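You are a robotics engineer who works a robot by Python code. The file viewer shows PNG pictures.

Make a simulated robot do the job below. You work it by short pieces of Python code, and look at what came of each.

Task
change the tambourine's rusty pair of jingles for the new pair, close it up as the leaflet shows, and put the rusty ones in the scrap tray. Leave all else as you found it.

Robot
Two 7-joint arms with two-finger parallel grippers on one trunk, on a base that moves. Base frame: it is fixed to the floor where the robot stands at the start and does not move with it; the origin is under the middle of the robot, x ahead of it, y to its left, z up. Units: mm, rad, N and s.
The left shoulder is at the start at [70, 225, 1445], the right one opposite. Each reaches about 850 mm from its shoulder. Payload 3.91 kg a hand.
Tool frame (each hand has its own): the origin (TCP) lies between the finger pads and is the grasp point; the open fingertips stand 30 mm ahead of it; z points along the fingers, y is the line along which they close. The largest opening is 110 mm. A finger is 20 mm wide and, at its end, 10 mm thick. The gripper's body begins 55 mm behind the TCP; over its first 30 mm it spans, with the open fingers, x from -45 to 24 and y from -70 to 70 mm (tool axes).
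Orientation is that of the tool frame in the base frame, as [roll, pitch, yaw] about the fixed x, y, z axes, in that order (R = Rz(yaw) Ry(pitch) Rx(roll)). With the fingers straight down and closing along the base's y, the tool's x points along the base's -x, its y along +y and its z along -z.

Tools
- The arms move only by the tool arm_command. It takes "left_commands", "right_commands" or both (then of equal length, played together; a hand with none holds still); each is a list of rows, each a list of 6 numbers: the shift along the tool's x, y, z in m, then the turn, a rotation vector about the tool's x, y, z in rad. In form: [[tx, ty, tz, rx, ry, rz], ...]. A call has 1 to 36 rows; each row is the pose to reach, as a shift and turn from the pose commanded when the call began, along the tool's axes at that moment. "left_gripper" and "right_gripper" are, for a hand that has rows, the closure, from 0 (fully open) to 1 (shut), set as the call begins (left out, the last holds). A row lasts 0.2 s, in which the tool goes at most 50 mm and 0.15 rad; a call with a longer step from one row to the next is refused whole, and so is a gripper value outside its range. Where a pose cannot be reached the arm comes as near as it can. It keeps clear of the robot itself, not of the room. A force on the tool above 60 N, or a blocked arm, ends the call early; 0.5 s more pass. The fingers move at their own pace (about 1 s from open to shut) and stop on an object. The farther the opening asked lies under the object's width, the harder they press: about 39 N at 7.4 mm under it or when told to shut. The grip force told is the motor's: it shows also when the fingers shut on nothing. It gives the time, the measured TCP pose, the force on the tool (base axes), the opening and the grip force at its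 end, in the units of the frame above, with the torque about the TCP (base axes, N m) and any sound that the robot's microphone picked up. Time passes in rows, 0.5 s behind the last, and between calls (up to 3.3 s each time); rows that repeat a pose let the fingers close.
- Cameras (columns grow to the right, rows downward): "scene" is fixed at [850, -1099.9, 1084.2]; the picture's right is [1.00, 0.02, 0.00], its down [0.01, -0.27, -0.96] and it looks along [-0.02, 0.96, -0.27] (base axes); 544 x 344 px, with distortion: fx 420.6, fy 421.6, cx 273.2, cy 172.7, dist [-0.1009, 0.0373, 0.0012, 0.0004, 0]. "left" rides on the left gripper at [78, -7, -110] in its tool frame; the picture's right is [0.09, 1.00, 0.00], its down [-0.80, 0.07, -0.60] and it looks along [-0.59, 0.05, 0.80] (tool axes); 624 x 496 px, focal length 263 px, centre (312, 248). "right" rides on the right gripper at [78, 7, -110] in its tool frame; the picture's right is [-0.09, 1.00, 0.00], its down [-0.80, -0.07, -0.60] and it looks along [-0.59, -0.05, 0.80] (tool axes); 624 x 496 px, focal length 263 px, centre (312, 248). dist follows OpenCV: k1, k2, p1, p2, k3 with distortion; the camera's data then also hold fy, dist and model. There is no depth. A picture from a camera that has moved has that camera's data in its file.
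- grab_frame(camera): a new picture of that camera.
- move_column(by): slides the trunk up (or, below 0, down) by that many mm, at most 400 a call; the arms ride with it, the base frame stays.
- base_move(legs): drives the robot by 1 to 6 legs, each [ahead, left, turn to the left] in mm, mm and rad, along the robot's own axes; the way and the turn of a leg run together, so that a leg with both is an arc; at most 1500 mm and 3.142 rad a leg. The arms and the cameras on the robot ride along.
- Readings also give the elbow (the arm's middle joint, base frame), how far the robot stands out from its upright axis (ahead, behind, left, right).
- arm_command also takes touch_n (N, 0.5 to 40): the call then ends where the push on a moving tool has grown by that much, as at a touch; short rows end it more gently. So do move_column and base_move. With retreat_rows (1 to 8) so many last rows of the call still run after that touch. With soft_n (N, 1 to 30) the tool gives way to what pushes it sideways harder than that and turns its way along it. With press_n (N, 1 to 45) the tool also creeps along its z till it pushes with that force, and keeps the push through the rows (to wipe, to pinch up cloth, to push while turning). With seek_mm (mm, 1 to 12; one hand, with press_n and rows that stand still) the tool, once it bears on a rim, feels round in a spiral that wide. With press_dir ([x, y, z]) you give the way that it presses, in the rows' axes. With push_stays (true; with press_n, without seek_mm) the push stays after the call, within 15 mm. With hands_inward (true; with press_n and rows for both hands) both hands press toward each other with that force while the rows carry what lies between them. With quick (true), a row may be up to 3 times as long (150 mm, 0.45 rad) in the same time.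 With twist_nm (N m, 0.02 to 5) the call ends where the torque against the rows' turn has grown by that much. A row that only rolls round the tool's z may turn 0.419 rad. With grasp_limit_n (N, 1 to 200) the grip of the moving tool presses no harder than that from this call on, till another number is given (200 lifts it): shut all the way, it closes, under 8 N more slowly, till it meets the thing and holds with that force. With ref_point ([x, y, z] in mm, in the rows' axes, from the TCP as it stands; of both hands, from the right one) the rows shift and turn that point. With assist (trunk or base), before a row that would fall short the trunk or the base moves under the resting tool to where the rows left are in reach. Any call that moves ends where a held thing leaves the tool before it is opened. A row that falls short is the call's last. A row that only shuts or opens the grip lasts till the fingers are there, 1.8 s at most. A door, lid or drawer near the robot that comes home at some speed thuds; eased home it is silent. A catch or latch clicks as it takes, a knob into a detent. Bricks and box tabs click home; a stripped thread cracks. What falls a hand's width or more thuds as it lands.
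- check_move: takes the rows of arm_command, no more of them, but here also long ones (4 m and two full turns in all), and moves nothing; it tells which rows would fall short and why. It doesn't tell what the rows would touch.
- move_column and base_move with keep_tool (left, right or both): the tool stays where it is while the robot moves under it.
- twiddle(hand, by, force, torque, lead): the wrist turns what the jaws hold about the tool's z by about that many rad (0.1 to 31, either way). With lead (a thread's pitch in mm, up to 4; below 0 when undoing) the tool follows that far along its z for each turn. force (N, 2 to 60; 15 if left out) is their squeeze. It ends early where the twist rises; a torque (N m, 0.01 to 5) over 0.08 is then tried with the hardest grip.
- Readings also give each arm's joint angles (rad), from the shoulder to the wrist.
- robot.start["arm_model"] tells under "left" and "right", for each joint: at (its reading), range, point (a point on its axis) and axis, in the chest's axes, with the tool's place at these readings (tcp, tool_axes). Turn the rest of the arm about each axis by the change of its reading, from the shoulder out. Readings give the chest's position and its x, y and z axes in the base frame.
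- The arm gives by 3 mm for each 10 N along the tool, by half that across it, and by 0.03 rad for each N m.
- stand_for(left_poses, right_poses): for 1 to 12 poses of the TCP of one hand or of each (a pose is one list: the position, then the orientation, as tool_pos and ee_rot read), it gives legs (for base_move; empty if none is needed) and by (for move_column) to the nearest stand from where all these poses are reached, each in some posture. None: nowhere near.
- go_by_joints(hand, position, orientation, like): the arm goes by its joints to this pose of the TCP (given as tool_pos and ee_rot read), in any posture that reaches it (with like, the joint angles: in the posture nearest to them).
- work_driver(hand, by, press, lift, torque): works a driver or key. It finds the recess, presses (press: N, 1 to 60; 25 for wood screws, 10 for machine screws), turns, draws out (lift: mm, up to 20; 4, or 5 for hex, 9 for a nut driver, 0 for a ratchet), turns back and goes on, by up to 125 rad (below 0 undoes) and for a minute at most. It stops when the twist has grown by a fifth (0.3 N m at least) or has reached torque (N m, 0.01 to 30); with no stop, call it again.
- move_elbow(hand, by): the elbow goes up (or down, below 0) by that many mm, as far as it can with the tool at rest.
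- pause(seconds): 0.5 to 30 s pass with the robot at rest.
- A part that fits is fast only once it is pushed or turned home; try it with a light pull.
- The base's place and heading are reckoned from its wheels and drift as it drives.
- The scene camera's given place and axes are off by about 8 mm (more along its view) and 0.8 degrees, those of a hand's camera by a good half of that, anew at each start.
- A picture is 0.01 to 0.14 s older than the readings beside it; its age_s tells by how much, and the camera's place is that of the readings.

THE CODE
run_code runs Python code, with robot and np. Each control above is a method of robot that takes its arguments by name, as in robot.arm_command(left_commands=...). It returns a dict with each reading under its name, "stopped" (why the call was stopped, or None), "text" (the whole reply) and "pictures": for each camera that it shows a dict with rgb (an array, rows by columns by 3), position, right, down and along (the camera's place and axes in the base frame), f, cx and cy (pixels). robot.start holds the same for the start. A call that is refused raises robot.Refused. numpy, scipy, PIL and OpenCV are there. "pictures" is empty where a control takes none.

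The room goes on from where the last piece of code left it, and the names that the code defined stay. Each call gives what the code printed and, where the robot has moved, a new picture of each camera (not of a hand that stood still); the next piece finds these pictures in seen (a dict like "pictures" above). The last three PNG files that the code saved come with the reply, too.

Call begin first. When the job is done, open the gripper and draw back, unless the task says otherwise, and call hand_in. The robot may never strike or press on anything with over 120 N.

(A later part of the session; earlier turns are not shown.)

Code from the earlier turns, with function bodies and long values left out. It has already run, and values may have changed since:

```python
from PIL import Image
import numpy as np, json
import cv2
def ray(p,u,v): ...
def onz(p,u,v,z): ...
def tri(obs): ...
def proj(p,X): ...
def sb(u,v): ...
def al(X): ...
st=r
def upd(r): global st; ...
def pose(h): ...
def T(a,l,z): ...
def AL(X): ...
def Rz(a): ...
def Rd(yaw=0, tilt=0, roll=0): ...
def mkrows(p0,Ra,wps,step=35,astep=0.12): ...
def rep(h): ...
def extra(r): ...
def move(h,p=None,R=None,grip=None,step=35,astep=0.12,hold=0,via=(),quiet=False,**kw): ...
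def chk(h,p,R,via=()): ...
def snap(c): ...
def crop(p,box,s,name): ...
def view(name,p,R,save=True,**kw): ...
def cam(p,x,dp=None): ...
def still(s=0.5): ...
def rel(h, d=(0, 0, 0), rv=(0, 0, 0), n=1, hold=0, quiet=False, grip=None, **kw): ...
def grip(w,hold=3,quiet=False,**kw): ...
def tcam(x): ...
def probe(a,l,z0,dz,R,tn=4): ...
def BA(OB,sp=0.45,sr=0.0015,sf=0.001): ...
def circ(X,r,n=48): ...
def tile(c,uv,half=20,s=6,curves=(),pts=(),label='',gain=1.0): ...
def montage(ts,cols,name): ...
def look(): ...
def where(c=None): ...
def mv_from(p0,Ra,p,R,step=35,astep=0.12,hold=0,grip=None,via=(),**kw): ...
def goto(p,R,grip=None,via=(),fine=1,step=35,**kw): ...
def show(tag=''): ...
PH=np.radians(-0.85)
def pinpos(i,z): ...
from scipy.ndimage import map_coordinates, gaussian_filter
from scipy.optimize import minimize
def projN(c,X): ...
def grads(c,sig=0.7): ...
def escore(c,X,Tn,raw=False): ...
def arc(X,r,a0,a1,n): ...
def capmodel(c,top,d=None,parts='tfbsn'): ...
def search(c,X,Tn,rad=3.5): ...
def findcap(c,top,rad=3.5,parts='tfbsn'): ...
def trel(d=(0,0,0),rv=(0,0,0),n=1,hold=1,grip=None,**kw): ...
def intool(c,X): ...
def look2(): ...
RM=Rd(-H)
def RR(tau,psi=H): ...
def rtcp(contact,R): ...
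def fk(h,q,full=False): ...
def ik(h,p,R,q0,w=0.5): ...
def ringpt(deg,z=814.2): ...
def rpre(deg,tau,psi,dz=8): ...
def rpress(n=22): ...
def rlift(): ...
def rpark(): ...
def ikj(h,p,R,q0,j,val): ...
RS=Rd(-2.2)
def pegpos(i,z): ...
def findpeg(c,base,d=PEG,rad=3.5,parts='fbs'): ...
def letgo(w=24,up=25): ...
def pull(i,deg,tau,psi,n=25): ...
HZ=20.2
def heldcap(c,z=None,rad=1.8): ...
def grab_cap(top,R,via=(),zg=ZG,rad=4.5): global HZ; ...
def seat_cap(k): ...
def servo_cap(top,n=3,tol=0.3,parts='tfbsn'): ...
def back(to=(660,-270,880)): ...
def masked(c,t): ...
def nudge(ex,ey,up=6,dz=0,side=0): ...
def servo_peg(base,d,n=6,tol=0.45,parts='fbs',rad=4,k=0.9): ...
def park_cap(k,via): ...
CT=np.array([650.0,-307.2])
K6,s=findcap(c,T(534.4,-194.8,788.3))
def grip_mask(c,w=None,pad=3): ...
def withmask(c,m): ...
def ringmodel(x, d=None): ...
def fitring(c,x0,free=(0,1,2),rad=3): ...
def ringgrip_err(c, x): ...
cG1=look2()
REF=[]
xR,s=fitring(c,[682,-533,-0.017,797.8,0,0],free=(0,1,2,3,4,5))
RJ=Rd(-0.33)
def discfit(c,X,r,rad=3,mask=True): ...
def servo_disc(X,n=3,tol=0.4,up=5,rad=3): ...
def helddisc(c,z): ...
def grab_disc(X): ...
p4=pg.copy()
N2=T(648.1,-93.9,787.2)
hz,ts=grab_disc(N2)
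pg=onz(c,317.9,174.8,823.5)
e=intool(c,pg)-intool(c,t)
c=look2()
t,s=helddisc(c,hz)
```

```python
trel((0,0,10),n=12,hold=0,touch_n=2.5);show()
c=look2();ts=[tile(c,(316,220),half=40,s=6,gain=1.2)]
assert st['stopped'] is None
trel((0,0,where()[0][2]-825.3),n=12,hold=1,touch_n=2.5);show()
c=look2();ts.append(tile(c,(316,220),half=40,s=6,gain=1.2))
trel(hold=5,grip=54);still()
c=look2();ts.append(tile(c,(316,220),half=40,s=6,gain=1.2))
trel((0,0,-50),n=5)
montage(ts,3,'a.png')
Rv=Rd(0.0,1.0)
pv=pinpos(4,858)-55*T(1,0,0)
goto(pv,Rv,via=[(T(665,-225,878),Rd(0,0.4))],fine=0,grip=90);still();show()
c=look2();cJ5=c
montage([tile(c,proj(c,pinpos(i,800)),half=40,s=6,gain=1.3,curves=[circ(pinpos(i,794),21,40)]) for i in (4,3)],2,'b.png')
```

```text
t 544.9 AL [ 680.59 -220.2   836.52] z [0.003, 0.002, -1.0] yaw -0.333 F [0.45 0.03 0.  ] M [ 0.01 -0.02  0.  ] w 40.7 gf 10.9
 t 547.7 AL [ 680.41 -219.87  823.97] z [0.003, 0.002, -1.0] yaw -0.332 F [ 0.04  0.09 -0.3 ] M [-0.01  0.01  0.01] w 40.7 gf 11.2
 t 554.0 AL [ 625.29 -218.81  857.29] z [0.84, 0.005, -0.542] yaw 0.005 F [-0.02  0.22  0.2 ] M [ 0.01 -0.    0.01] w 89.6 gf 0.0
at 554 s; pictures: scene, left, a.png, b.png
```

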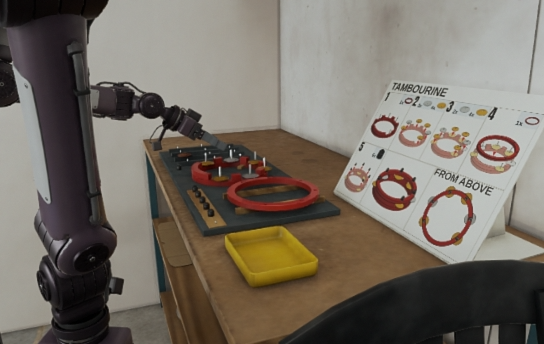

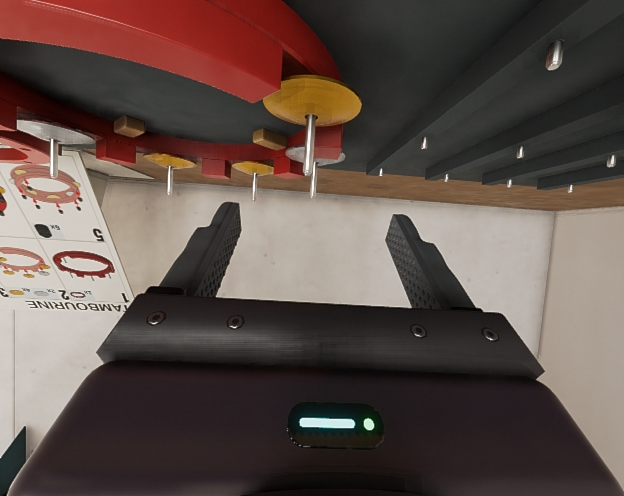

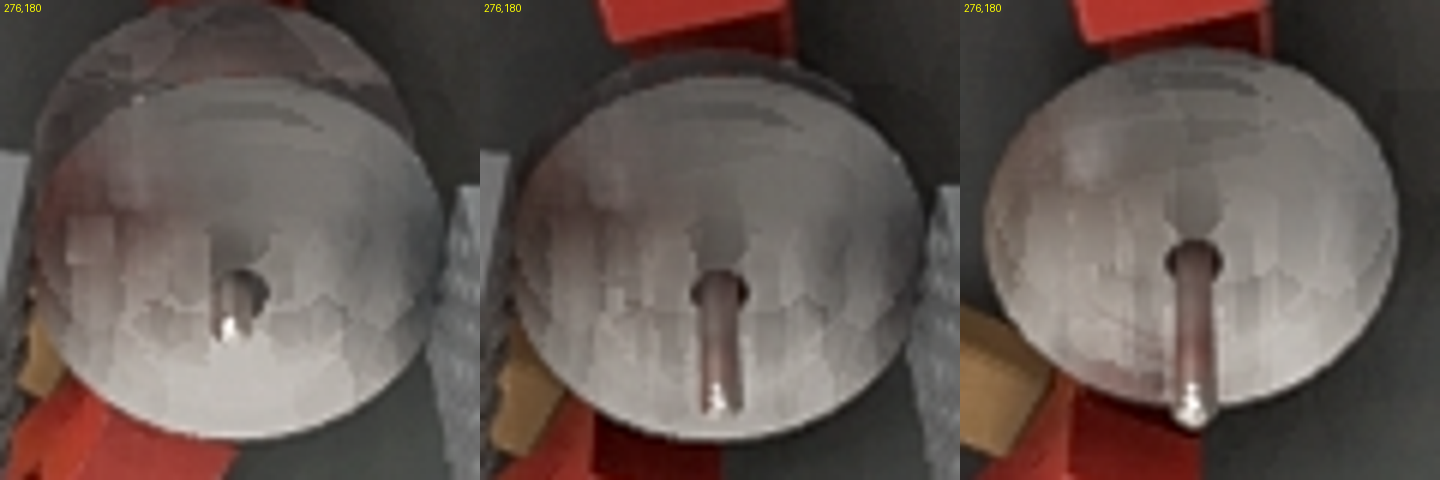

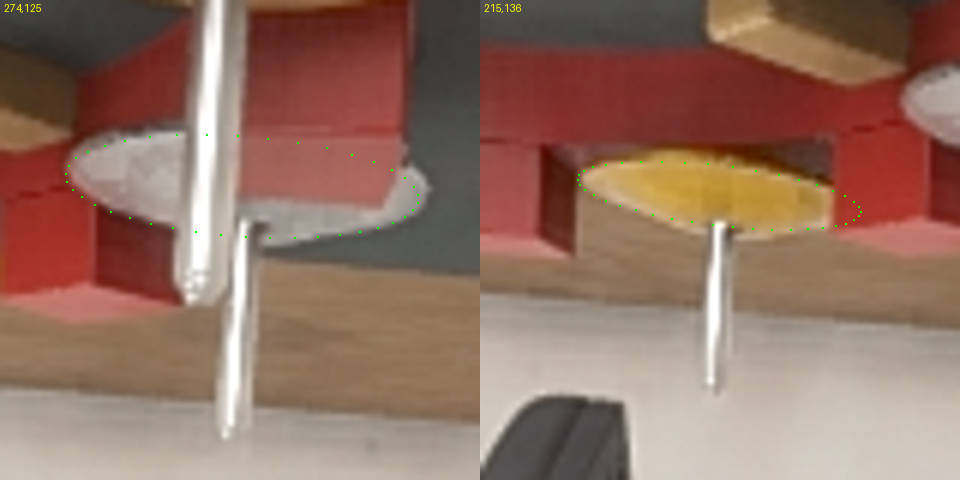

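```python
goto(T(680,-260,878),Rd(-0.6),via=[(T(665,-225,878),Rd(0,0.4))],fine=0,grip=34)
goto(T(591,-534,850),RM,via=[(T(640,-330,878),RM),(T(591,-520,872),RM)],fine=0);still()
x=xR.copy();x[3]=797.9;x[4:]=0
c=look2();x,s=fitring(c,x);ex,ey=ringgrip_err(c,x);print(np.round(x,3).tolist(),s,ex,ey)
trel((ex,ey,c['tcp'][2]-818.7),n=5);still()
for i in range(3):
    c=look2();x,s=fitring(c,x);ex,ey=ringgrip_err(c,x);print(np.round(x,3).tolist(),s,ex,ey,c['tcp'][2])
    if abs(ey)<0.7 and abs(ex)<0.7: break
    nudge(ex*.7,ey*.7)
trel(hold=7,grip=0,grasp_limit_n=200);show('grip')
trel((0,0,-10),n=4,hold=0);trel((0,0,-46),n=4);still();show()
goto(T(558.2,-307,876),RM,fine=1,step=20);show()
c=look2()
def inhand(c,x0):
    x,s=fitring(c,x0,free=(0,1,2,3,4,5))
    X,_=ringmodel(x);holes=X[300:].reshape(6,24,3)[:,:23].mean(1)
    return x,s,np.array([intool(c,h) for h in holes])
x0=[649.6,-307.2,-0.017,854.3,0,0]
xa,sa,ha=inhand(REF[-1],x0);xb,sb_,hb=inhand(c,np.array(x0)+[0,0,0,c['tcp'][2]-875,0,0])
print(np.round(xa,3).tolist(),sa);print(np.round(xb,3).tolist(),sb_);print(hb-ha)
a=REF[-1]['rgb'].astype(float).mean(2);b=c['rgb'].astype(float).mean(2)
ov=np.dstack([a,b,b]);ov=(255*(ov/255)**0.7).astype(np.uint8)
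Image.fromarray(ov).crop((290,0,624,320)).resize((1002,960),Image.BICUBIC).save('a.png')
```

```text
[681.416, -531.954, -0.021, 797.9, 0.0, 0.0] 0.25023475483537155 0.5556083578348987 0.27045987551466055
[681.498, -533.468, -0.018, 797.9, 0.0, 0.0] 0.16382813890892095 0.9745983695934489 -0.5655249617070979 818.1907127146658
[683.192, -532.657, -0.018, 797.9, 0.0, 0.0] 0.16248167422592794 -0.3919755036956386 -0.3852588129324488 818.3573823455118
grip t 568.2 AL [ 591.83 -533.17  818.67] z [0.001, 0.001, -1.0] yaw -1.571 F [-0.09  0.04  1.4 ] M [-0.11 -0.15 -0.03] w 15.6 gf 38.9
 t 571.5 AL [ 590.41 -532.28  874.35] z [0.002, -0.001, -1.0] yaw -1.571 F [-0.42  0.28 -1.3 ] M [-0.04  0.09  0.  ] w 15.6 gf 39.2
 t 575.7 AL [ 559.06 -306.86  874.8 ] z [0.002, -0.005, -1.0] yaw -1.570 F [-0.47 -0.89 -0.8 ] M [-0.   0.1  0. ] w 15.6 gf 38.4
[649.617, -307.185, -0.017, 854.163, -0.002, -0.001] 0.11357970795863505
[650.78, -306.165, -0.019, 854.027, -0.007, -0.004] 0.11480462796859656
[[ 0.58 -0.03  0.24]
 [ 0.41 -0.05  0.44]
 [ 0.27  0.07  0.64]
 [ 0.26  0.25  0.71]
 [ 0.39  0.37  0.6 ]
 [ 0.56  0.36  0.39]]
at 576 s; pictures: scene, left, a.png
```

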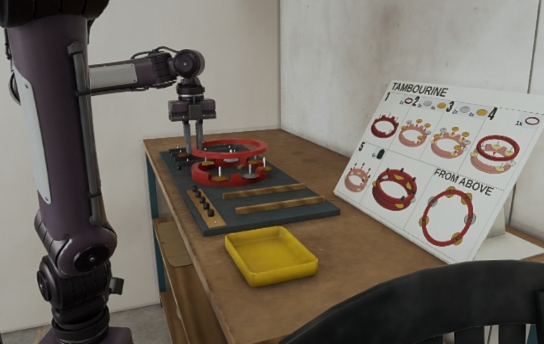

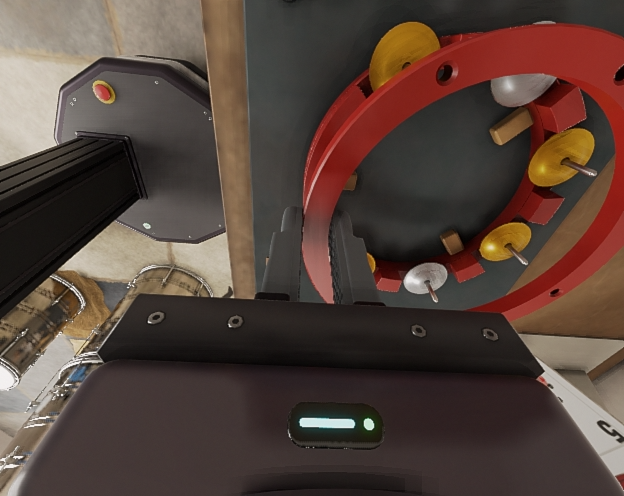

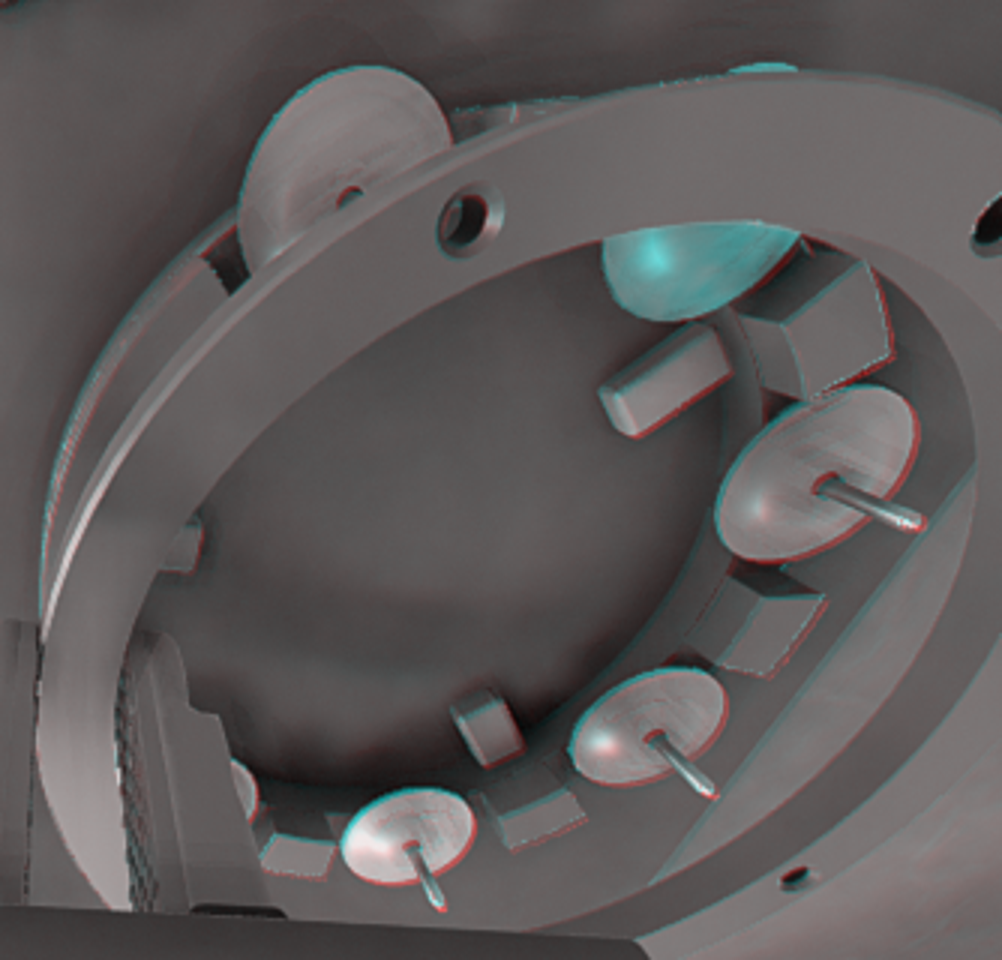

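```python
def overlay(c0,c,name='a.png'):
    a=c0['rgb'].astype(float).mean(2);b=c['rgb'].astype(float).mean(2)
    ov=np.dstack([a,b,b]);ov=(255*(ov/255)**0.7).astype(np.uint8)
    Image.fromarray(ov).crop((290,0,624,320)).resize((1002,960),Image.BICUBIC).save(name)
def shift(c0,c,uv,h=12):
    a=c0['rgb'].astype(np.float32).mean(2);b=c['rgb'].astype(np.float32).mean(2);u,v=uv
    up=lambda z:cv2.resize(z,None,fx=5,fy=5,interpolation=cv2.INTER_CUBIC)
    m=cv2.matchTemplate(up(b[v-h-6:v+h+6,u-h-6:u+h+6]),up(a[v-h:v+h,u-h:u+h]),cv2.TM_CCOEFF_NORMED)
    j,i=np.unravel_index(m.argmax(),m.shape);return (i/5-6,j/5-6,round(float(m.max()),2))
trel((0.5,-0.9,13.5),n=4);still();show()
c=look2();overlay(REF[1],c)
for uv in [(582,172),(519,257),(432,290),(520,128),(455,245),(400,35)]: print(uv,shift(REF[1],c,uv))
```

```text
t 577.4 AL [ 557.18 -306.41  862.16] z [0.002, -0.005, -1.0] yaw -1.570 F [-0.39 -0.16 -1.5 ] M [0.01 0.09 0.01] w 15.6 gf 38.9
(582, 172) (np.float64(0.0), np.float64(-0.5999999999999996), 0.98)
(519, 257) (np.float64(0.20000000000000018), np.float64(-1.2000000000000002), 0.97)
(432, 290) (np.float64(0.5999999999999996), np.float64(-1.2000000000000002), 0.99)
(520, 128) (np.float64(0.5999999999999996), np.float64(-0.20000000000000018), 1.0)
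(455, 245) (np.float64(0.7999999999999998), np.float64(-0.7999999999999998), 0.98)
(400, 35) (np.float64(4.0), np.float64(-1.0), 0.99)
at 577 s; pictures: scene, left, a.png
```

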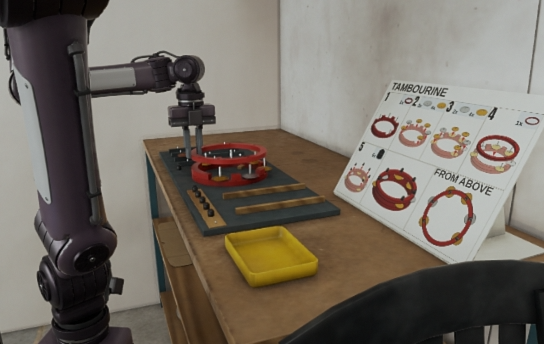

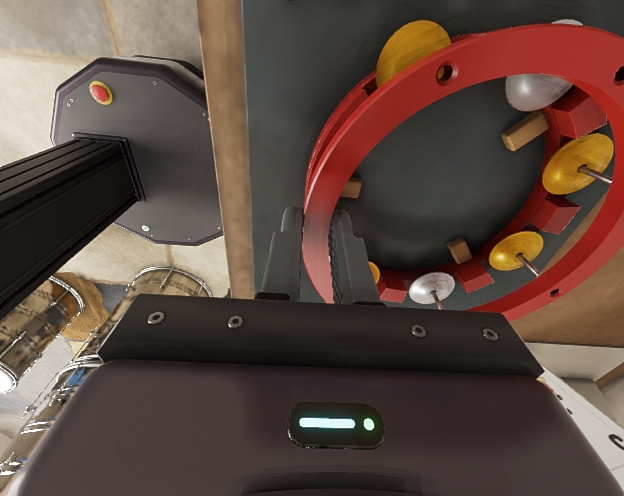

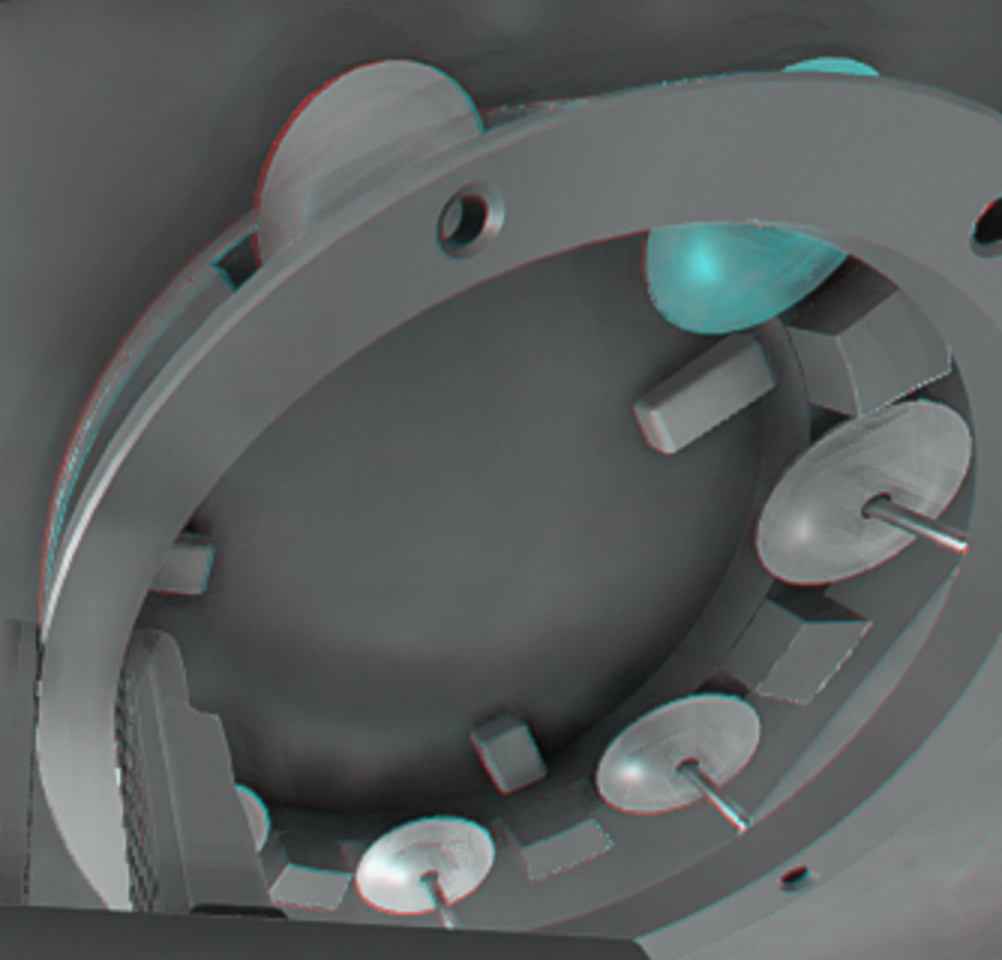

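```python
trel((0,0.5,3),n=2,hold=0)
trel((0,0,14),n=14,hold=0,touch_n=3);show()
if st['stopped'] is None:
    trel((0,0,14),n=18,hold=0,touch_n=3);show()
c=look2();x,s=fitring(c,[649.6,-307.2,-0.017,c['tcp'][2]-20.9,0,0],free=(0,1,2,3,4,5));print(np.round(x,3).tolist(),s)
overlay(cG1,c)
```

```text
t 581.2 AL [ 557.22 -307.64  844.73] z [0.002, -0.005, -1.0] yaw -1.570 F [-0.32  0.02 -1.7 ] M [-0.    0.1  -0.03] w 15.6 gf 38.6
  > stopped in row 17 (left hand): the force on the tool changed by as much as was asked; the commanded pose now lies on the row's line, as far along as the tool got
 t 585.1 AL [ 557.68 -307.2   834.97] z [0.001, -0.001, -1.0] yaw -1.570 F [ 0.26 -0.43 -0.5 ] M [ 0.04  0.04 -0.01] w 15.6 gf 39.6
[648.901, -307.408, -0.019, 813.93, -0.001, 0.001] 0.12416490610333435
at 585 s; pictures: scene, left, a.png
```

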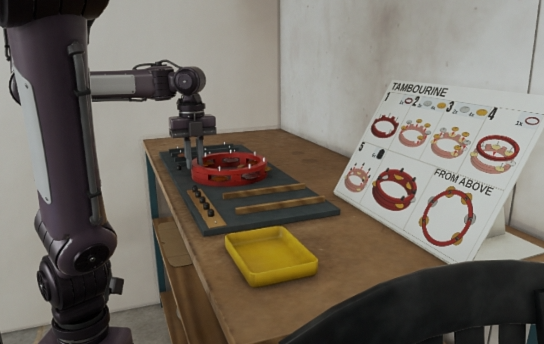

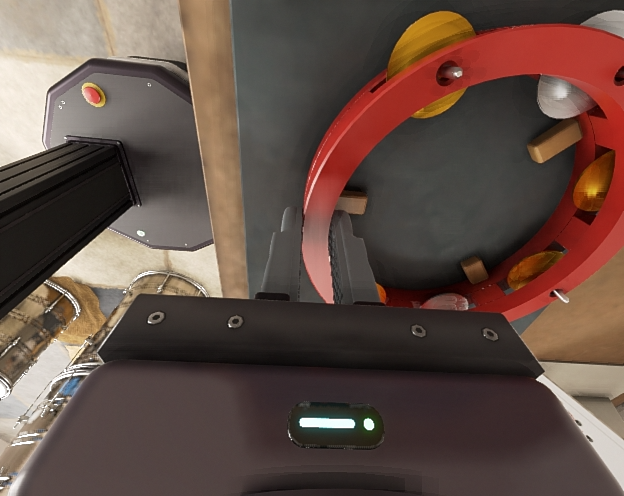

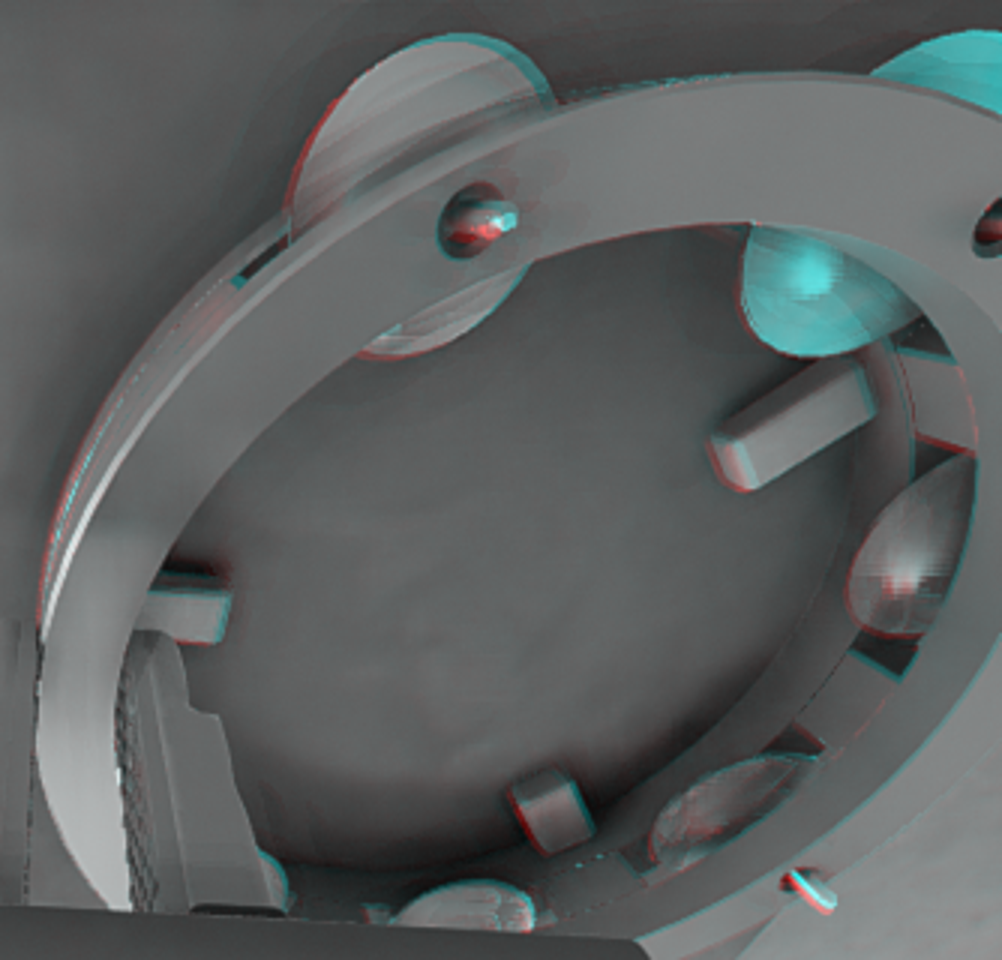

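```python
trel(hold=4,grip=32);trel((0,0,-38),n=4)
t1=grab_cap(K6,RM,via=[(T(540,-200,872),RM)],zg=808)
trel((0,0,-10),n=3,hold=0);trel((0,0,-58),n=3)
def findtip(c,X,rad=7):
    # grey/white cone against the red ring
    u=proj(c,X);a=c['rgb'].astype(float)
    g=np.minimum(a[...,1],a[...,2])/(a[...,0]+12)
    g=gaussian_filter(g,1.3);best=None
    us,vs=np.meshgrid(np.arange(-rad,rad,0.2)+u[0],np.arange(-rad,rad,0.2)+u[1])
    s=map_coordinates(g,[vs-0.5,us-0.5],order=3)
    ang=np.radians([-30,0,30,150,180,210,240,270,300])
    s=s-np.mean([map_coordinates(g,[vs-0.5+5*np.sin(t),us-0.5+5*np.cos(t)],order=1) for t in ang],0)
    k=np.argmax(s);return onz(c,us.flat[k],vs.flat[k],X[2]),s.flat[k]
def hover_pin(i,via):
    goto(pinpos(i,876),RM,via=via,fine=0);still()
    return meas_pin(i)
def meas_pin(i):
    c=look2();t,s0=heldcap(c);cm=masked(c,t)
    x,s=fitring(c,[CT[0],CT[1],PH,814.2,0,0])
    a=x[2]+np.radians(-120+48*i);hole=T(x[0]+92*np.cos(a),x[1]+92*np.sin(a),822.6)
    tip,s1=findtip(c,hole,3.5)
    eh=intool(c,hole)-intool(c,t);et=intool(c,tip)-intool(c,t)
    print('  cap',intool(c,t),'%.3f'%s0,'ring',np.round(x[:3],3).tolist(),'hole-cap',eh,'tip-cap',et,'%.2f'%s1)
    im=tile(c,(316,205),half=22,s=10,gain=1.3,curves=[capmodel(c,t)[0][::3],circ(hole*[1,1,0]+[0,0,814.2],4.25,16)],pts=[tip])
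    return c,eh,et,im
CT=np.array([649.6,-307.0]);PH=-0.018
c,eh,et,im=hover_pin(5,[])
montage([t1.resize((440,440)),im],2,'a.png')
```

```text
first [-1.29  0.52 35.38] 0.324 off map [-0.47 -0.35]
  cap in tool [ 0.17  0.79 19.14] score 0.338
  cap in tool [ 0.22 -0.07 18.61] score 0.345
pre t 593.2 AL [ 534.58 -195.06  806.91] z [-0.0, -0.0, -1.0] yaw -1.571 F [ 0.09 -0.58  0.1 ] M [0.02 0.04 0.03] w 23.8 gf 0.0
grip t 595.4 AL [ 533.75 -195.32  807.98] z [0.005, -0.003, -1.0] yaw -1.571 F [0.98 1.33 0.1 ] M [-0.01  0.    0.  ] w 12.6 gf 29.5
  cap [-0.    0.27 19.14] 0.378 ring [649.535, -307.725, -0.025] hole-cap [-0.9   1.09 33.62] tip-cap [-0.07  1.08 33.62] 0.33
at 599 s; pictures: scene, left, a.png
```

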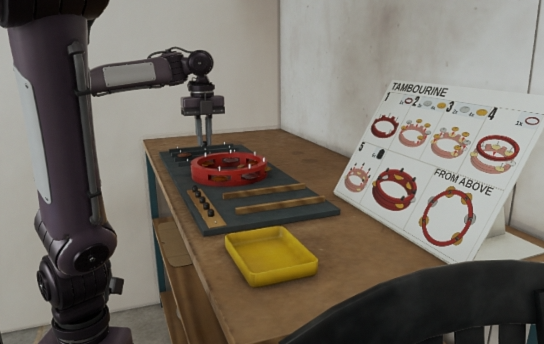

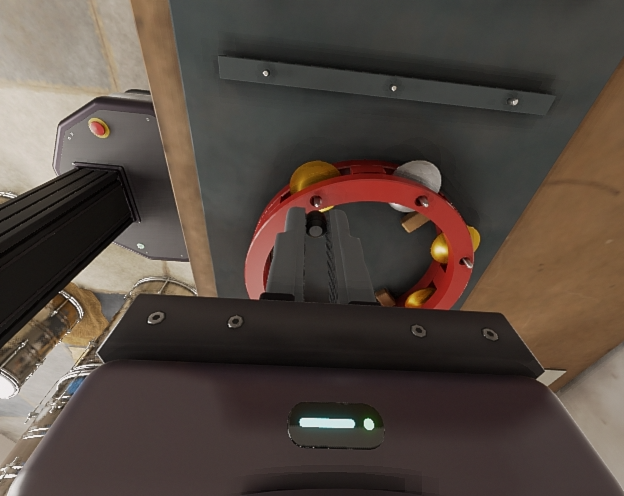

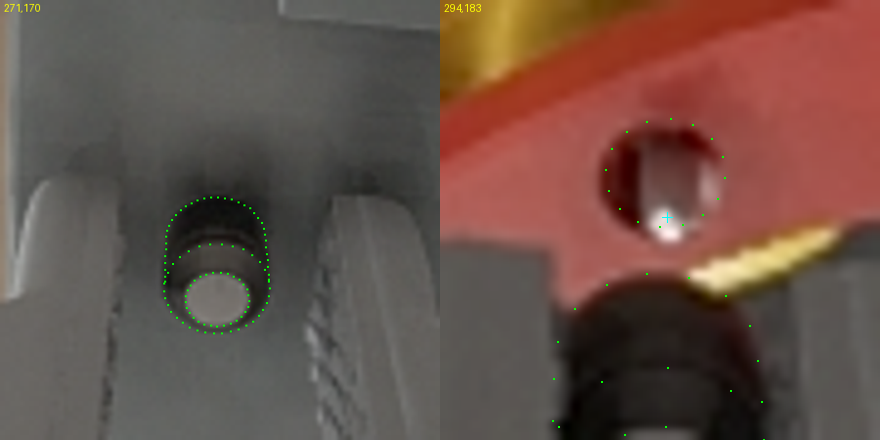

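```python
def align_pin(i,first=None):
    for k in range(5):
        c,eh,et,im=first if (k==0 and first) else meas_pin(i)
        e=(eh+et)/2 if np.linalg.norm((eh-et)[:2])<1.8 else eh
        if np.linalg.norm(e[:2])<0.55: break
        nudge(0.8*e[0],0.8*e[1])
    assert np.linalg.norm(e[:2])<1.0
    return c,im
c,im=align_pin(5,(c,eh,et,im))
trel((0,0,c['tcp'][2]-(840+HZ)),n=3,hold=0)
trel((0,0,15),n=18,hold=0,touch_n=4);show('touch');print('above seat',where()[0][2]-827.7-HZ)
for k in range(6):
    trel((0,0,1),hold=2);print(st['left_tool_pos'][2]-827.7-HZ,st['left_ft_force'])
    if st['left_ft_force'][2]>14: break
c=look2();print(intool(c,heldcap(c)[0]));tile(c,(316,215),half=40,s=6,gain=1.5).save('a.png')
```

```text
cap [-0.    0.27 19.14] 0.382 ring [647.816, -306.949, -0.024] hole-cap [-0.03 -0.38 33.55] tip-cap [ 0.66 -0.22 33.55] 0.32
  > stopped in row 17 (left hand): the force on the tool changed by as much as was asked; the commanded pose now lies on the row's line, as far along as the tool got
touch t 605.3 AL [ 605.16 -227.31  847.45] z [-0.0, -0.002, -1.0] yaw -1.572 F [0.23 1.09 0.4 ] M [0.02 0.01 0.01] w 12.6 gf 29.5
above seat 0.6056360234311455
0.35851328290408446 [-0.5, 1.6, 3.4]
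0.35851328290408446 [-0.8, 1.3, 3.1]
0.35851328290408446 [-1.7, 0.4, 6.8]
0.35851328290408446 [-2.3, 0.4, 7.7]
  > heard: snap
0.35851328290408446 [-2.0, 1.7, 10.2]
0.35851328290408446 [-2.8, 2.1, 12.3]
[ 0.12  0.37 19.14]
at 610 s; pictures: scene, left, a.png
```

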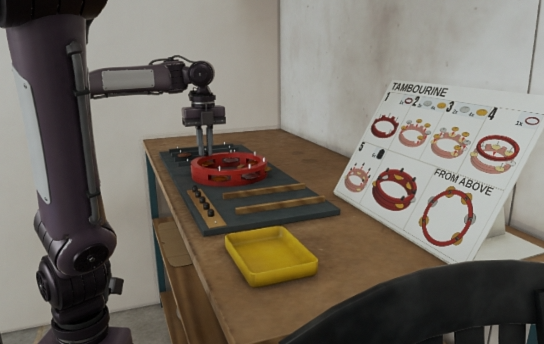

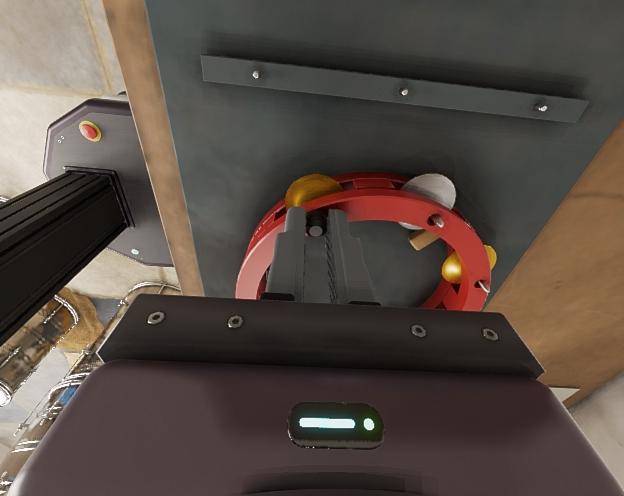

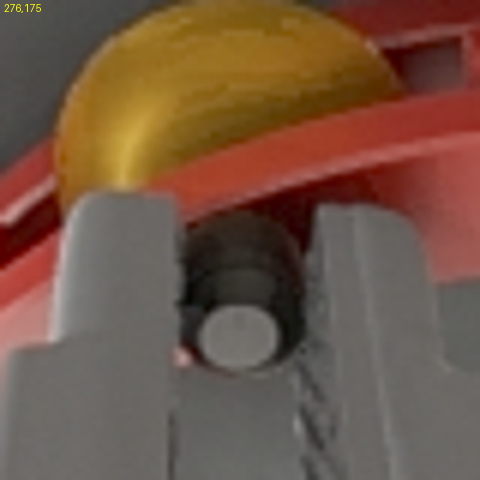

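```python
def pulltest(pushed):
    trel((0,0,-pushed),n=3,hold=2);f0=st['left_ft_force'][2]
    trel((0,0,-3),n=3,hold=4);f1=st['left_ft_force'][2]
    trel((0,0,3),n=3,hold=2);f2=st['left_ft_force'][2]
    if f2<-1.2: trel((0,0,1.2),hold=2)
    print('  pull test',f0,f1,f2,st['left_ft_force'][2]);return f1
pulltest(5.5)
letgo();c=look2();t,s=findcap(c,pinpos(5,827.7));print(AL(t),s)
tile(c,(316,200),half=40,s=6,gain=1.5,curves=[capmodel(c,t)[0][::2]]).save('a.png')
```

```text
pull test 1.3 -2.0 0.8 0.8
[ 603.91 -227.83  827.7 ] 0.3149870507881715
at 616 s; pictures: scene, left, a.png
```

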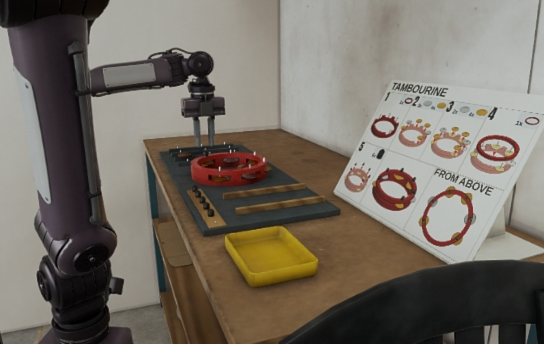

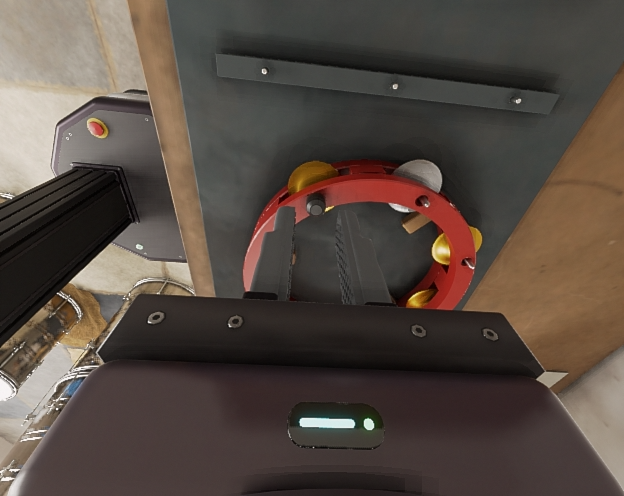

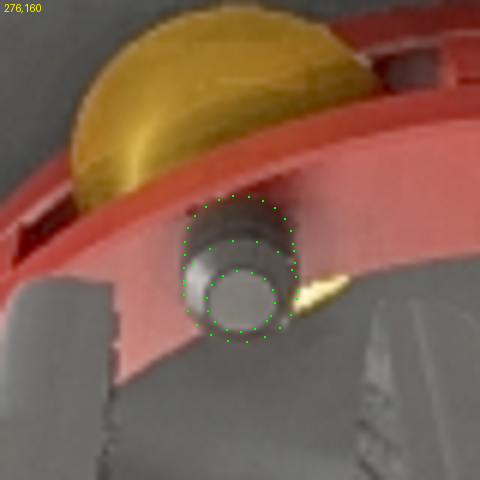

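```python
def refit(k,i):
    t1=grab_cap(pegpos(k,789.3),RS,via=[(T(570,-400,875),Rd(-2.0)),(pegpos(k,855),RS)],zg=809)
    assert 11<st['left_width']<13.5
    trel((0,0,-10),n=4,hold=0);trel((0,0,-38),n=2,hold=0)
    first=hover_pin(i,[(T(560,-410,878),Rd(-2.0)),(pinpos(i,886),RM)])
    c,im=align_pin(i,first)
    trel((0,0,c['tcp'][2]-(840+HZ)),n=3,hold=0)
    trel((0,0,15),n=18,hold=0,touch_n=4);show('touch');h=where()[0][2]-827.7-HZ;print('  above seat',h)
    assert h<2.2
    pushed=0;snapd=False
    for j in range(9):
        r=trel((0,0,1),hold=2);pushed+=1;snapd|='snap' in r['text']
        f=st['left_ft_force'][2]
        if (snapd and f>11.5) or f>20: break
    print('  pushed',pushed,'force',st['left_ft_force'],'snap',snapd)
    assert snapd
    f1=pulltest(pushed-0.5)
    letgo();c=look2();t,s=findcap(c,pinpos(i,827.7));print('  cap at',AL(t),s)
    return [t1.resize((360,360)),im.resize((360,360)),tile(c,(316,200),half=30,s=6,gain=1.5,curves=[capmodel(c,t)[0][::2]])]
CT=np.array([648.8,-307.5]);PH=-0.021
montage(refit(0,4),3,'a.png')
```

```text
first [ 1.37  0.27 34.66] 0.318 off map [ 1.04 -0.75]
  cap in tool [-0.48  0.4  19.35] score 0.363
  cap in tool [-0.57 -0.01 18.84] score 0.353
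  cap in tool [-0.52  0.39 19.24] score 0.352
pre t 622.9 AL [ 534.2  -412.35  808.54] z [-0.006, -0.003, -1.0] yaw 4.087 F [-0.17 -0.69 -0.2 ] M [ 0.    0.   -0.01] w 24.1 gf 0.0
grip t 625.1 AL [ 533.93 -411.81  807.57] z [-0.003, -0.005, -1.0] yaw 4.078 F [-0.95 -0.47  0.2 ] M [-0.    0.04  0.  ] w 12.6 gf 33.3
  cap [-0.13  0.59 18.75] 0.409 ring [650.269, -307.228, -0.01] hole-cap [-2.22  0.89 35.  ] tip-cap [-1.5   1.16 35.  ] 0.33
  cap [-0.14  0.48 18.75] 0.395 ring [647.438, -307.119, -0.046] hole-cap [-1.51  1.51 35.38] tip-cap [ 0.4  -0.69 35.39] 0.30
  cap [-0.1   0.5  18.75] 0.388 ring [647.811, -307.22, -0.014] hole-cap [ 1.1  -1.95 34.78] tip-cap [ 2.1  -1.69 34.78] 0.30
  cap [-0.1   0.39 18.75] 0.394 ring [648.657, -307.256, -0.017] hole-cap [-0.02 -0.23 34.58] tip-cap [ 0.85  0.05 34.59] 0.33
touch t 639.5 AL [ 679.55 -219.98  845.42] z [-0.0, 0.006, -1.0] yaw -1.571 F [0.43 0.79 2.2 ] M [-0.05  0.02 -0.03] w 12.6 gf 33.8
  above seat -1.0308640593993914
  > heard: snap
  pushed 5 force [-2.9, -1.9, 14.3] snap True
  pull test 3.7 -2.6 3.2 3.2
  cap at [ 678.21 -220.7   827.7 ] 0.3289787291444239
at 649 s; pictures: scene, left, a.png
```

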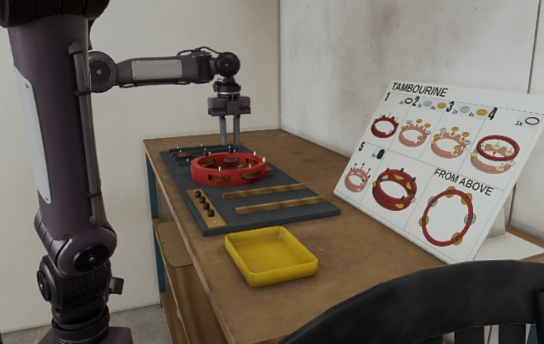

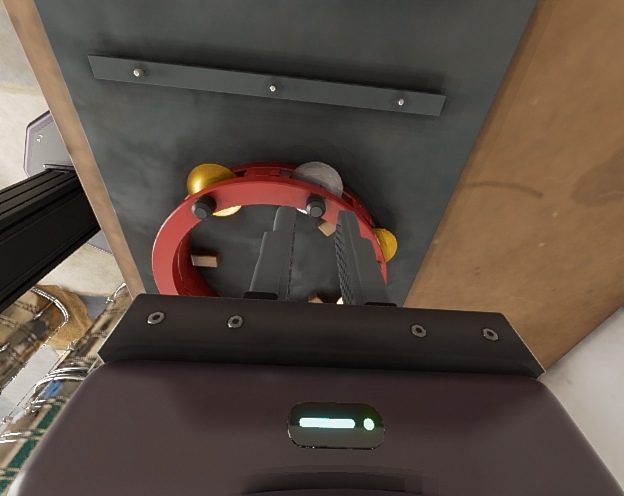

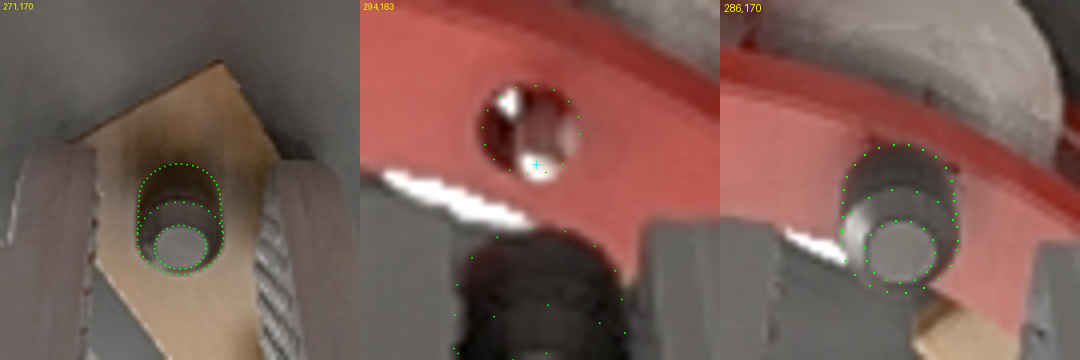

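```python
def fitring(c,x0,free=(0,1,2),rad=3):
    cm=withmask(c,grip_mask(c));x0=np.array(x0,float);sc=np.array([1,1,.01,1,.01,.01]);free=list(free)
    X,Tn=ringmodel(x0);d,s=search(cm,X,Tn,rad);x0[:2]+=AL(d)[:2]
    best=max(np.arange(-0.012,0.0121,0.003),key=lambda p:escore(cm,*ringmodel(x0+[0,0,p,0,0,0])));x0[2]+=best
    def mk(v): x=x0.copy();x[free]+=v*sc[free];return x
    for it in range(2):
        s=minimize(lambda v:-escore(cm,*ringmodel(mk(v))),np.zeros(len(free)),method='Nelder-Mead',options=dict(initial_simplex=np.vstack([np.zeros(len(free)),0.4*np.eye(len(free))]),xatol=0.01,fatol=1e-6,maxiter=1500));x0=mk(s.x)
    return x0,-s.fun
PH=-0.017
ts=refit(1,3)
montage(ts,3,'a.png')
ts+=refit(2,2)
montage(ts,3,'a.png')
```

```text
first [ 0.48  0.76 36.48] 0.338 off map [ 0.24 -0.21]
  cap in tool [-0.33 -0.29 19.59] score 0.360
pre t 653.7 AL [ 533.54 -453.64  808.89] z [-0.003, -0.004, -1.0] yaw 4.084 F [ 0.66 -0.49  0.  ] M [-0.03 -0.01 -0.02] w 24.1 gf 0.0
grip t 655.9 AL [ 533.33 -453.71  809.11] z [-0.007, 0.0, -1.0] yaw 4.085 F [-0.41  0.06  0.3 ] M [-0.02  0.02  0.01] w 12.2 gf 29.2
  cap [-0.75  0.51 19.7 ] 0.431 ring [649.693, -306.926, -0.012] hole-cap [ 1.37 -0.62 32.29] tip-cap [ 2.24 -0.22 32.28] 0.33
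  cap [-0.72  0.46 19.7 ] 0.416 ring [647.004, -308.309, -0.018] hole-cap [ 0.1  -0.19 32.8 ] tip-cap [ 1.42  0.19 32.8 ] 0.32
  cap [-0.74  0.51 19.7 ] 0.428 ring [646.777, -308.468, -0.016] hole-cap [-0.39 -0.45 33.4 ] tip-cap [ 0.52  0.52 33.41] 0.33
  > stopped in row 18 (left hand): the force on the tool changed by as much as was asked; the commanded pose now lies on the row's line, as far along as the tool got
touch t 669.4 AL [ 733.18 -269.96  847.43] z [0.007, -0.004, -1.0] yaw -1.575 F [-0.09  0.04 -0.7 ] M [0.01 0.01 0.03] w 12.2 gf 29.2
  above seat 0.03487344161044348
  > heard: snap
  pushed 5 force [-1.9, -1.0, 12.8] snap True
  pull test 3.1 -1.5 2.1 2.1
  cap at [ 732.69 -270.65  827.7 ] 0.33249004573303376
  first [-1.3   3.15 34.6 ] 0.357 off map [-0.3  -1.12]
  cap in tool [ 0.62  0.25 18.82] score 0.352
  cap in tool [ 0.32  0.23 19.05] score 0.348
pre t 685.3 AL [ 533.11 -494.39  808.35] z [0.003, 0.003, -1.0] yaw 4.078 F [ 0.69 -0.17  0.  ] M [0.02 0.   0.  ] w 24.4 gf 0.1
grip t 687.4 AL [ 532.34 -494.    808.75] z [0.003, -0.004, -1.0] yaw 4.079 F [-0.08 -0.19  0.2 ] M [ 0.    0.   -0.01] w 12.4 gf 28.6
  cap [-0.16  0.53 19.25] 0.395 ring [648.552, -308.589, -0.014] hole-cap [ 0.05 -0.8  35.15] tip-cap [ 0.97  0.14 35.15] 0.34
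  cap [-0.16  0.53 19.25] 0.394 ring [648.73, -308.407, -0.017] hole-cap [ 0.47 -0.37 35.05] tip-cap [ 1.84  0.38 35.06] 0.34
  cap [-0.06  0.41 19.25] 0.394 ring [647.316, -307.771, -0.008] hole-cap [-0.71 -1.07 35.25] tip-cap [ 0.19 -0.4  35.25] 0.38
  cap [-0.12  0.44 19.25] 0.399 ring [647.098, -307.861, -0.004] hole-cap [-0.04 -0.58 35.4 ] tip-cap [ 0.11  0.32 35.4 ] 0.37
  > heard: snap
  > stopped in row 18 (left hand): the force on the tool changed by as much as was asked; the commanded pose now lies on the row's line, as far along as the tool got
touch t 701.5 AL [ 732.4  -345.82  845.59] z [0.007, 0.005, -1.0] yaw -1.574 F [ 2.74 -0.69 -0.4 ] M [ 0.01 -0.13 -0.04] w 12.4 gf 28.0
  above seat -1.3652694967890966
  pushed 9 force [-2.9, -0.9, 19.2] snap False
Traceback (most recent call last):
  File "code92", line 13, in <module>
    ts+=refit(2,2)
        ~~~~~^^^^^
  File "code91", line 17, in refit
    assert snapd
           ^^^^^
AssertionError
at 708 s; pictures: scene, left, a.png
```

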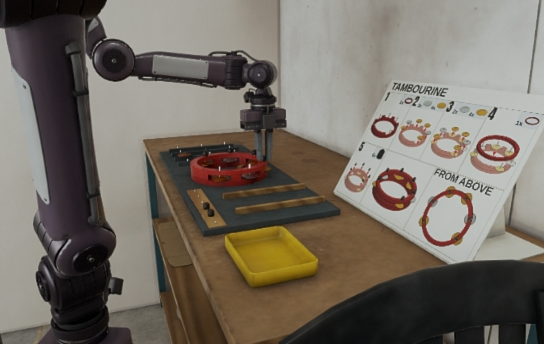

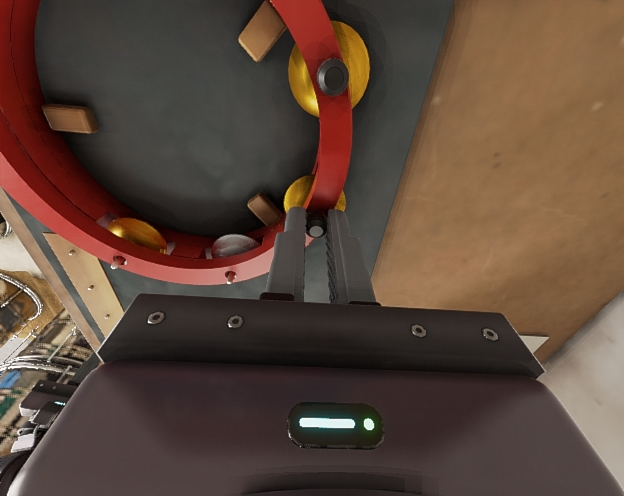

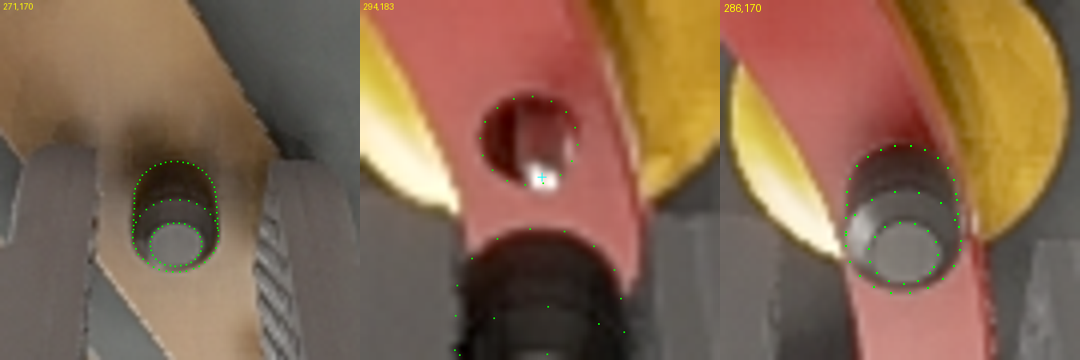

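```python
f1=pulltest(9);assert f1<-1.2
letgo();c=look2();t,s=findcap(c,pinpos(2,827.7));print('  cap at',AL(t),s)
def refit(k,i):
    t1=grab_cap(pegpos(k,789.3),RS,via=[(T(570,-400,875),Rd(-2.0)),(pegpos(k,855),RS)],zg=809)
    assert 11<st['left_width']<13.5
    trel((0,0,-10),n=4,hold=0);trel((0,0,-38),n=2,hold=0)
    first=hover_pin(i,[(T(560,-430,878),Rd(-2.0)),(pinpos(i,886),RM)])
    c,im=align_pin(i,first)
    trel((0,0,c['tcp'][2]-(840+HZ)),n=3,hold=0)
    r=trel((0,0,15),n=18,hold=0,touch_n=4);show('touch');h=where()[0][2]-827.7-HZ;print('  above seat',h)
    assert h<2.2
    pushed=0;snapd='snap' in r['text']
    for j in range(9):
        r=trel((0,0,1),hold=2);pushed+=1;snapd|='snap' in r['text']
        f=st['left_ft_force'][2]
        if (snapd and f>11.5) or f>20: break
    print('  pushed',pushed,'force',st['left_ft_force'],'snap',snapd)
    assert snapd
    f1=pulltest(pushed)
    letgo();c=look2();t,s=findcap(c,pinpos(i,827.7));print('  cap at',AL(t),s)
    return [t1.resize((360,360)),im.resize((360,360)),tile(c,(316,200),half=30,s=6,gain=1.5,curves=[capmodel(c,t)[0][::2]])]
CT=np.array([648.2,-307.8]);PH=-0.014
ts=refit(3,1)
montage(ts,3,'a.png')
ts+=refit(4,0)
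montage(ts,3,'a.png')
```

```text
pull test -0.3 -2.6 0.1 0.1
  cap at [ 732.68 -345.57  827.7 ] 0.3294437047703489
  first [-0.36  0.77 34.68] 0.358 off map [-0.18  0.88]
  cap in tool [-0.85  0.44 19.84] score 0.350
  cap in tool [-0.55  0.36 20.19] score 0.355
  cap in tool [ 0.77 -0.11 19.39] score 0.371
pre t 721.7 AL [ 532.27 -535.3   808.68] z [0.004, -0.002, -1.0] yaw 4.085 F [ 0.42 -0.82  0.  ] M [-0.02 -0.01 -0.02] w 24.5 gf 0.0
grip t 724.5 AL [ 532.61 -534.65  808.77] z [0.003, 0.001, -1.0] yaw 4.086 F [ 0.09 -0.04  1.7 ] M [-0.03  0.02 -0.02] w 12.3 gf 29.1
  cap [ 0.31  0.29 19.43] 0.405 ring [647.718, -306.741, -0.02] hole-cap [ 0.78  0.18 32.68] tip-cap [ 1.24  1.3  32.68] 0.33
  cap [ 0.3   0.34 19.43] 0.419 ring [647.159, -306.739, -0.018] hole-cap [ 0.3  -0.64 33.  ] tip-cap [ 0.64  0.65 33.  ] 0.28
  > stopped in row 18 (left hand): the force on the tool changed by as much as was asked; the commanded pose now lies on the row's line, as far along as the tool got
touch t 736.1 AL [ 675.97 -395.56  847.3 ] z [-0.002, -0.0, -1.0] yaw -1.572 F [ 0.94  1.24 -1.2 ] M [ 0.05 -0.03  0.02] w 12.3 gf 29.0
  above seat 0.1739116180862652
  > heard: snap
  pushed 6 force [-2.7, 0.7, 12.5] snap True
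  pull test 1.6 -2.7 1.7 1.7
  cap at [ 673.99 -395.97  827.7 ] 0.3341356212681084
  first [-2.15  2.48 35.5 ] 0.363 off map [-0.51 -0.06]
  cap in tool [ 1.18 -0.1  19.71] score 0.363
  cap in tool [ 0.01 -0.87 20.54] score 0.374
  cap in tool [-0.17 -0.08 19.83] score 0.367
pre t 754.1 AL [ 530.8  -577.17  809.13] z [0.001, -0.004, -1.0] yaw 4.085 F [0.21 0.78 0.6 ] M [-0.03  0.05  0.02] w 24.4 gf 0.1
grip t 756.3 AL [ 530.72 -577.35  809.48] z [0.005, -0.002, -1.0] yaw 4.085 F [-0.22 -0.02  0.1 ] M [-0.02  0.02 -0.02] w 12.1 gf 29.0
  cap [ 0.35  0.47 20.  ] 0.411 ring [648.06, -307.963, -0.031] hole-cap [ 0.96 -2.72 34.74] tip-cap [ 1.01 -1.27 34.74] 0.33
  cap [ 0.39  0.37 20.01] 0.410 ring [647.279, -307.964, -0.031] hole-cap [ 0.17 -0.14 35.18] tip-cap [ 0.07  1.33 35.18] 0.34
  cap [ 0.32  0.4  20.01] 0.414 ring [648.048, -307.21, -0.026] hole-cap [ 1.12 -0.88 32.78] tip-cap [ 1.14  0.01 32.77] 0.30
  cap [ 0.39  0.37 20.  ] 0.414 ring [647.448, -305.535, -0.03] hole-cap [-0.35 -0.84 34.52] tip-cap [-0.48  0.49 34.51] 0.34
  > heard: snap
  > stopped in row 18 (left hand): the force on the tool changed by as much as was asked; the commanded pose now lies on the row's line, as far along as the tool got
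touch t 770.9 AL [ 601.46 -386.56  847.41] z [0.003, 0.002, -1.0] yaw -1.573 F [ 0.32  1.06 -1.4 ] M [ 0.06 -0.06  0.  ] w 12.1 gf 29.2
  above seat -0.2960591347859918
  pushed 6 force [0.0, -1.3, 12.2] snap True
  pull test 1.1 -2.8 -1.0 -1.0
  cap at [ 600.23 -384.69  827.7 ] 0.32651024921864724
at 781 s; pictures: scene, left, a.png
```

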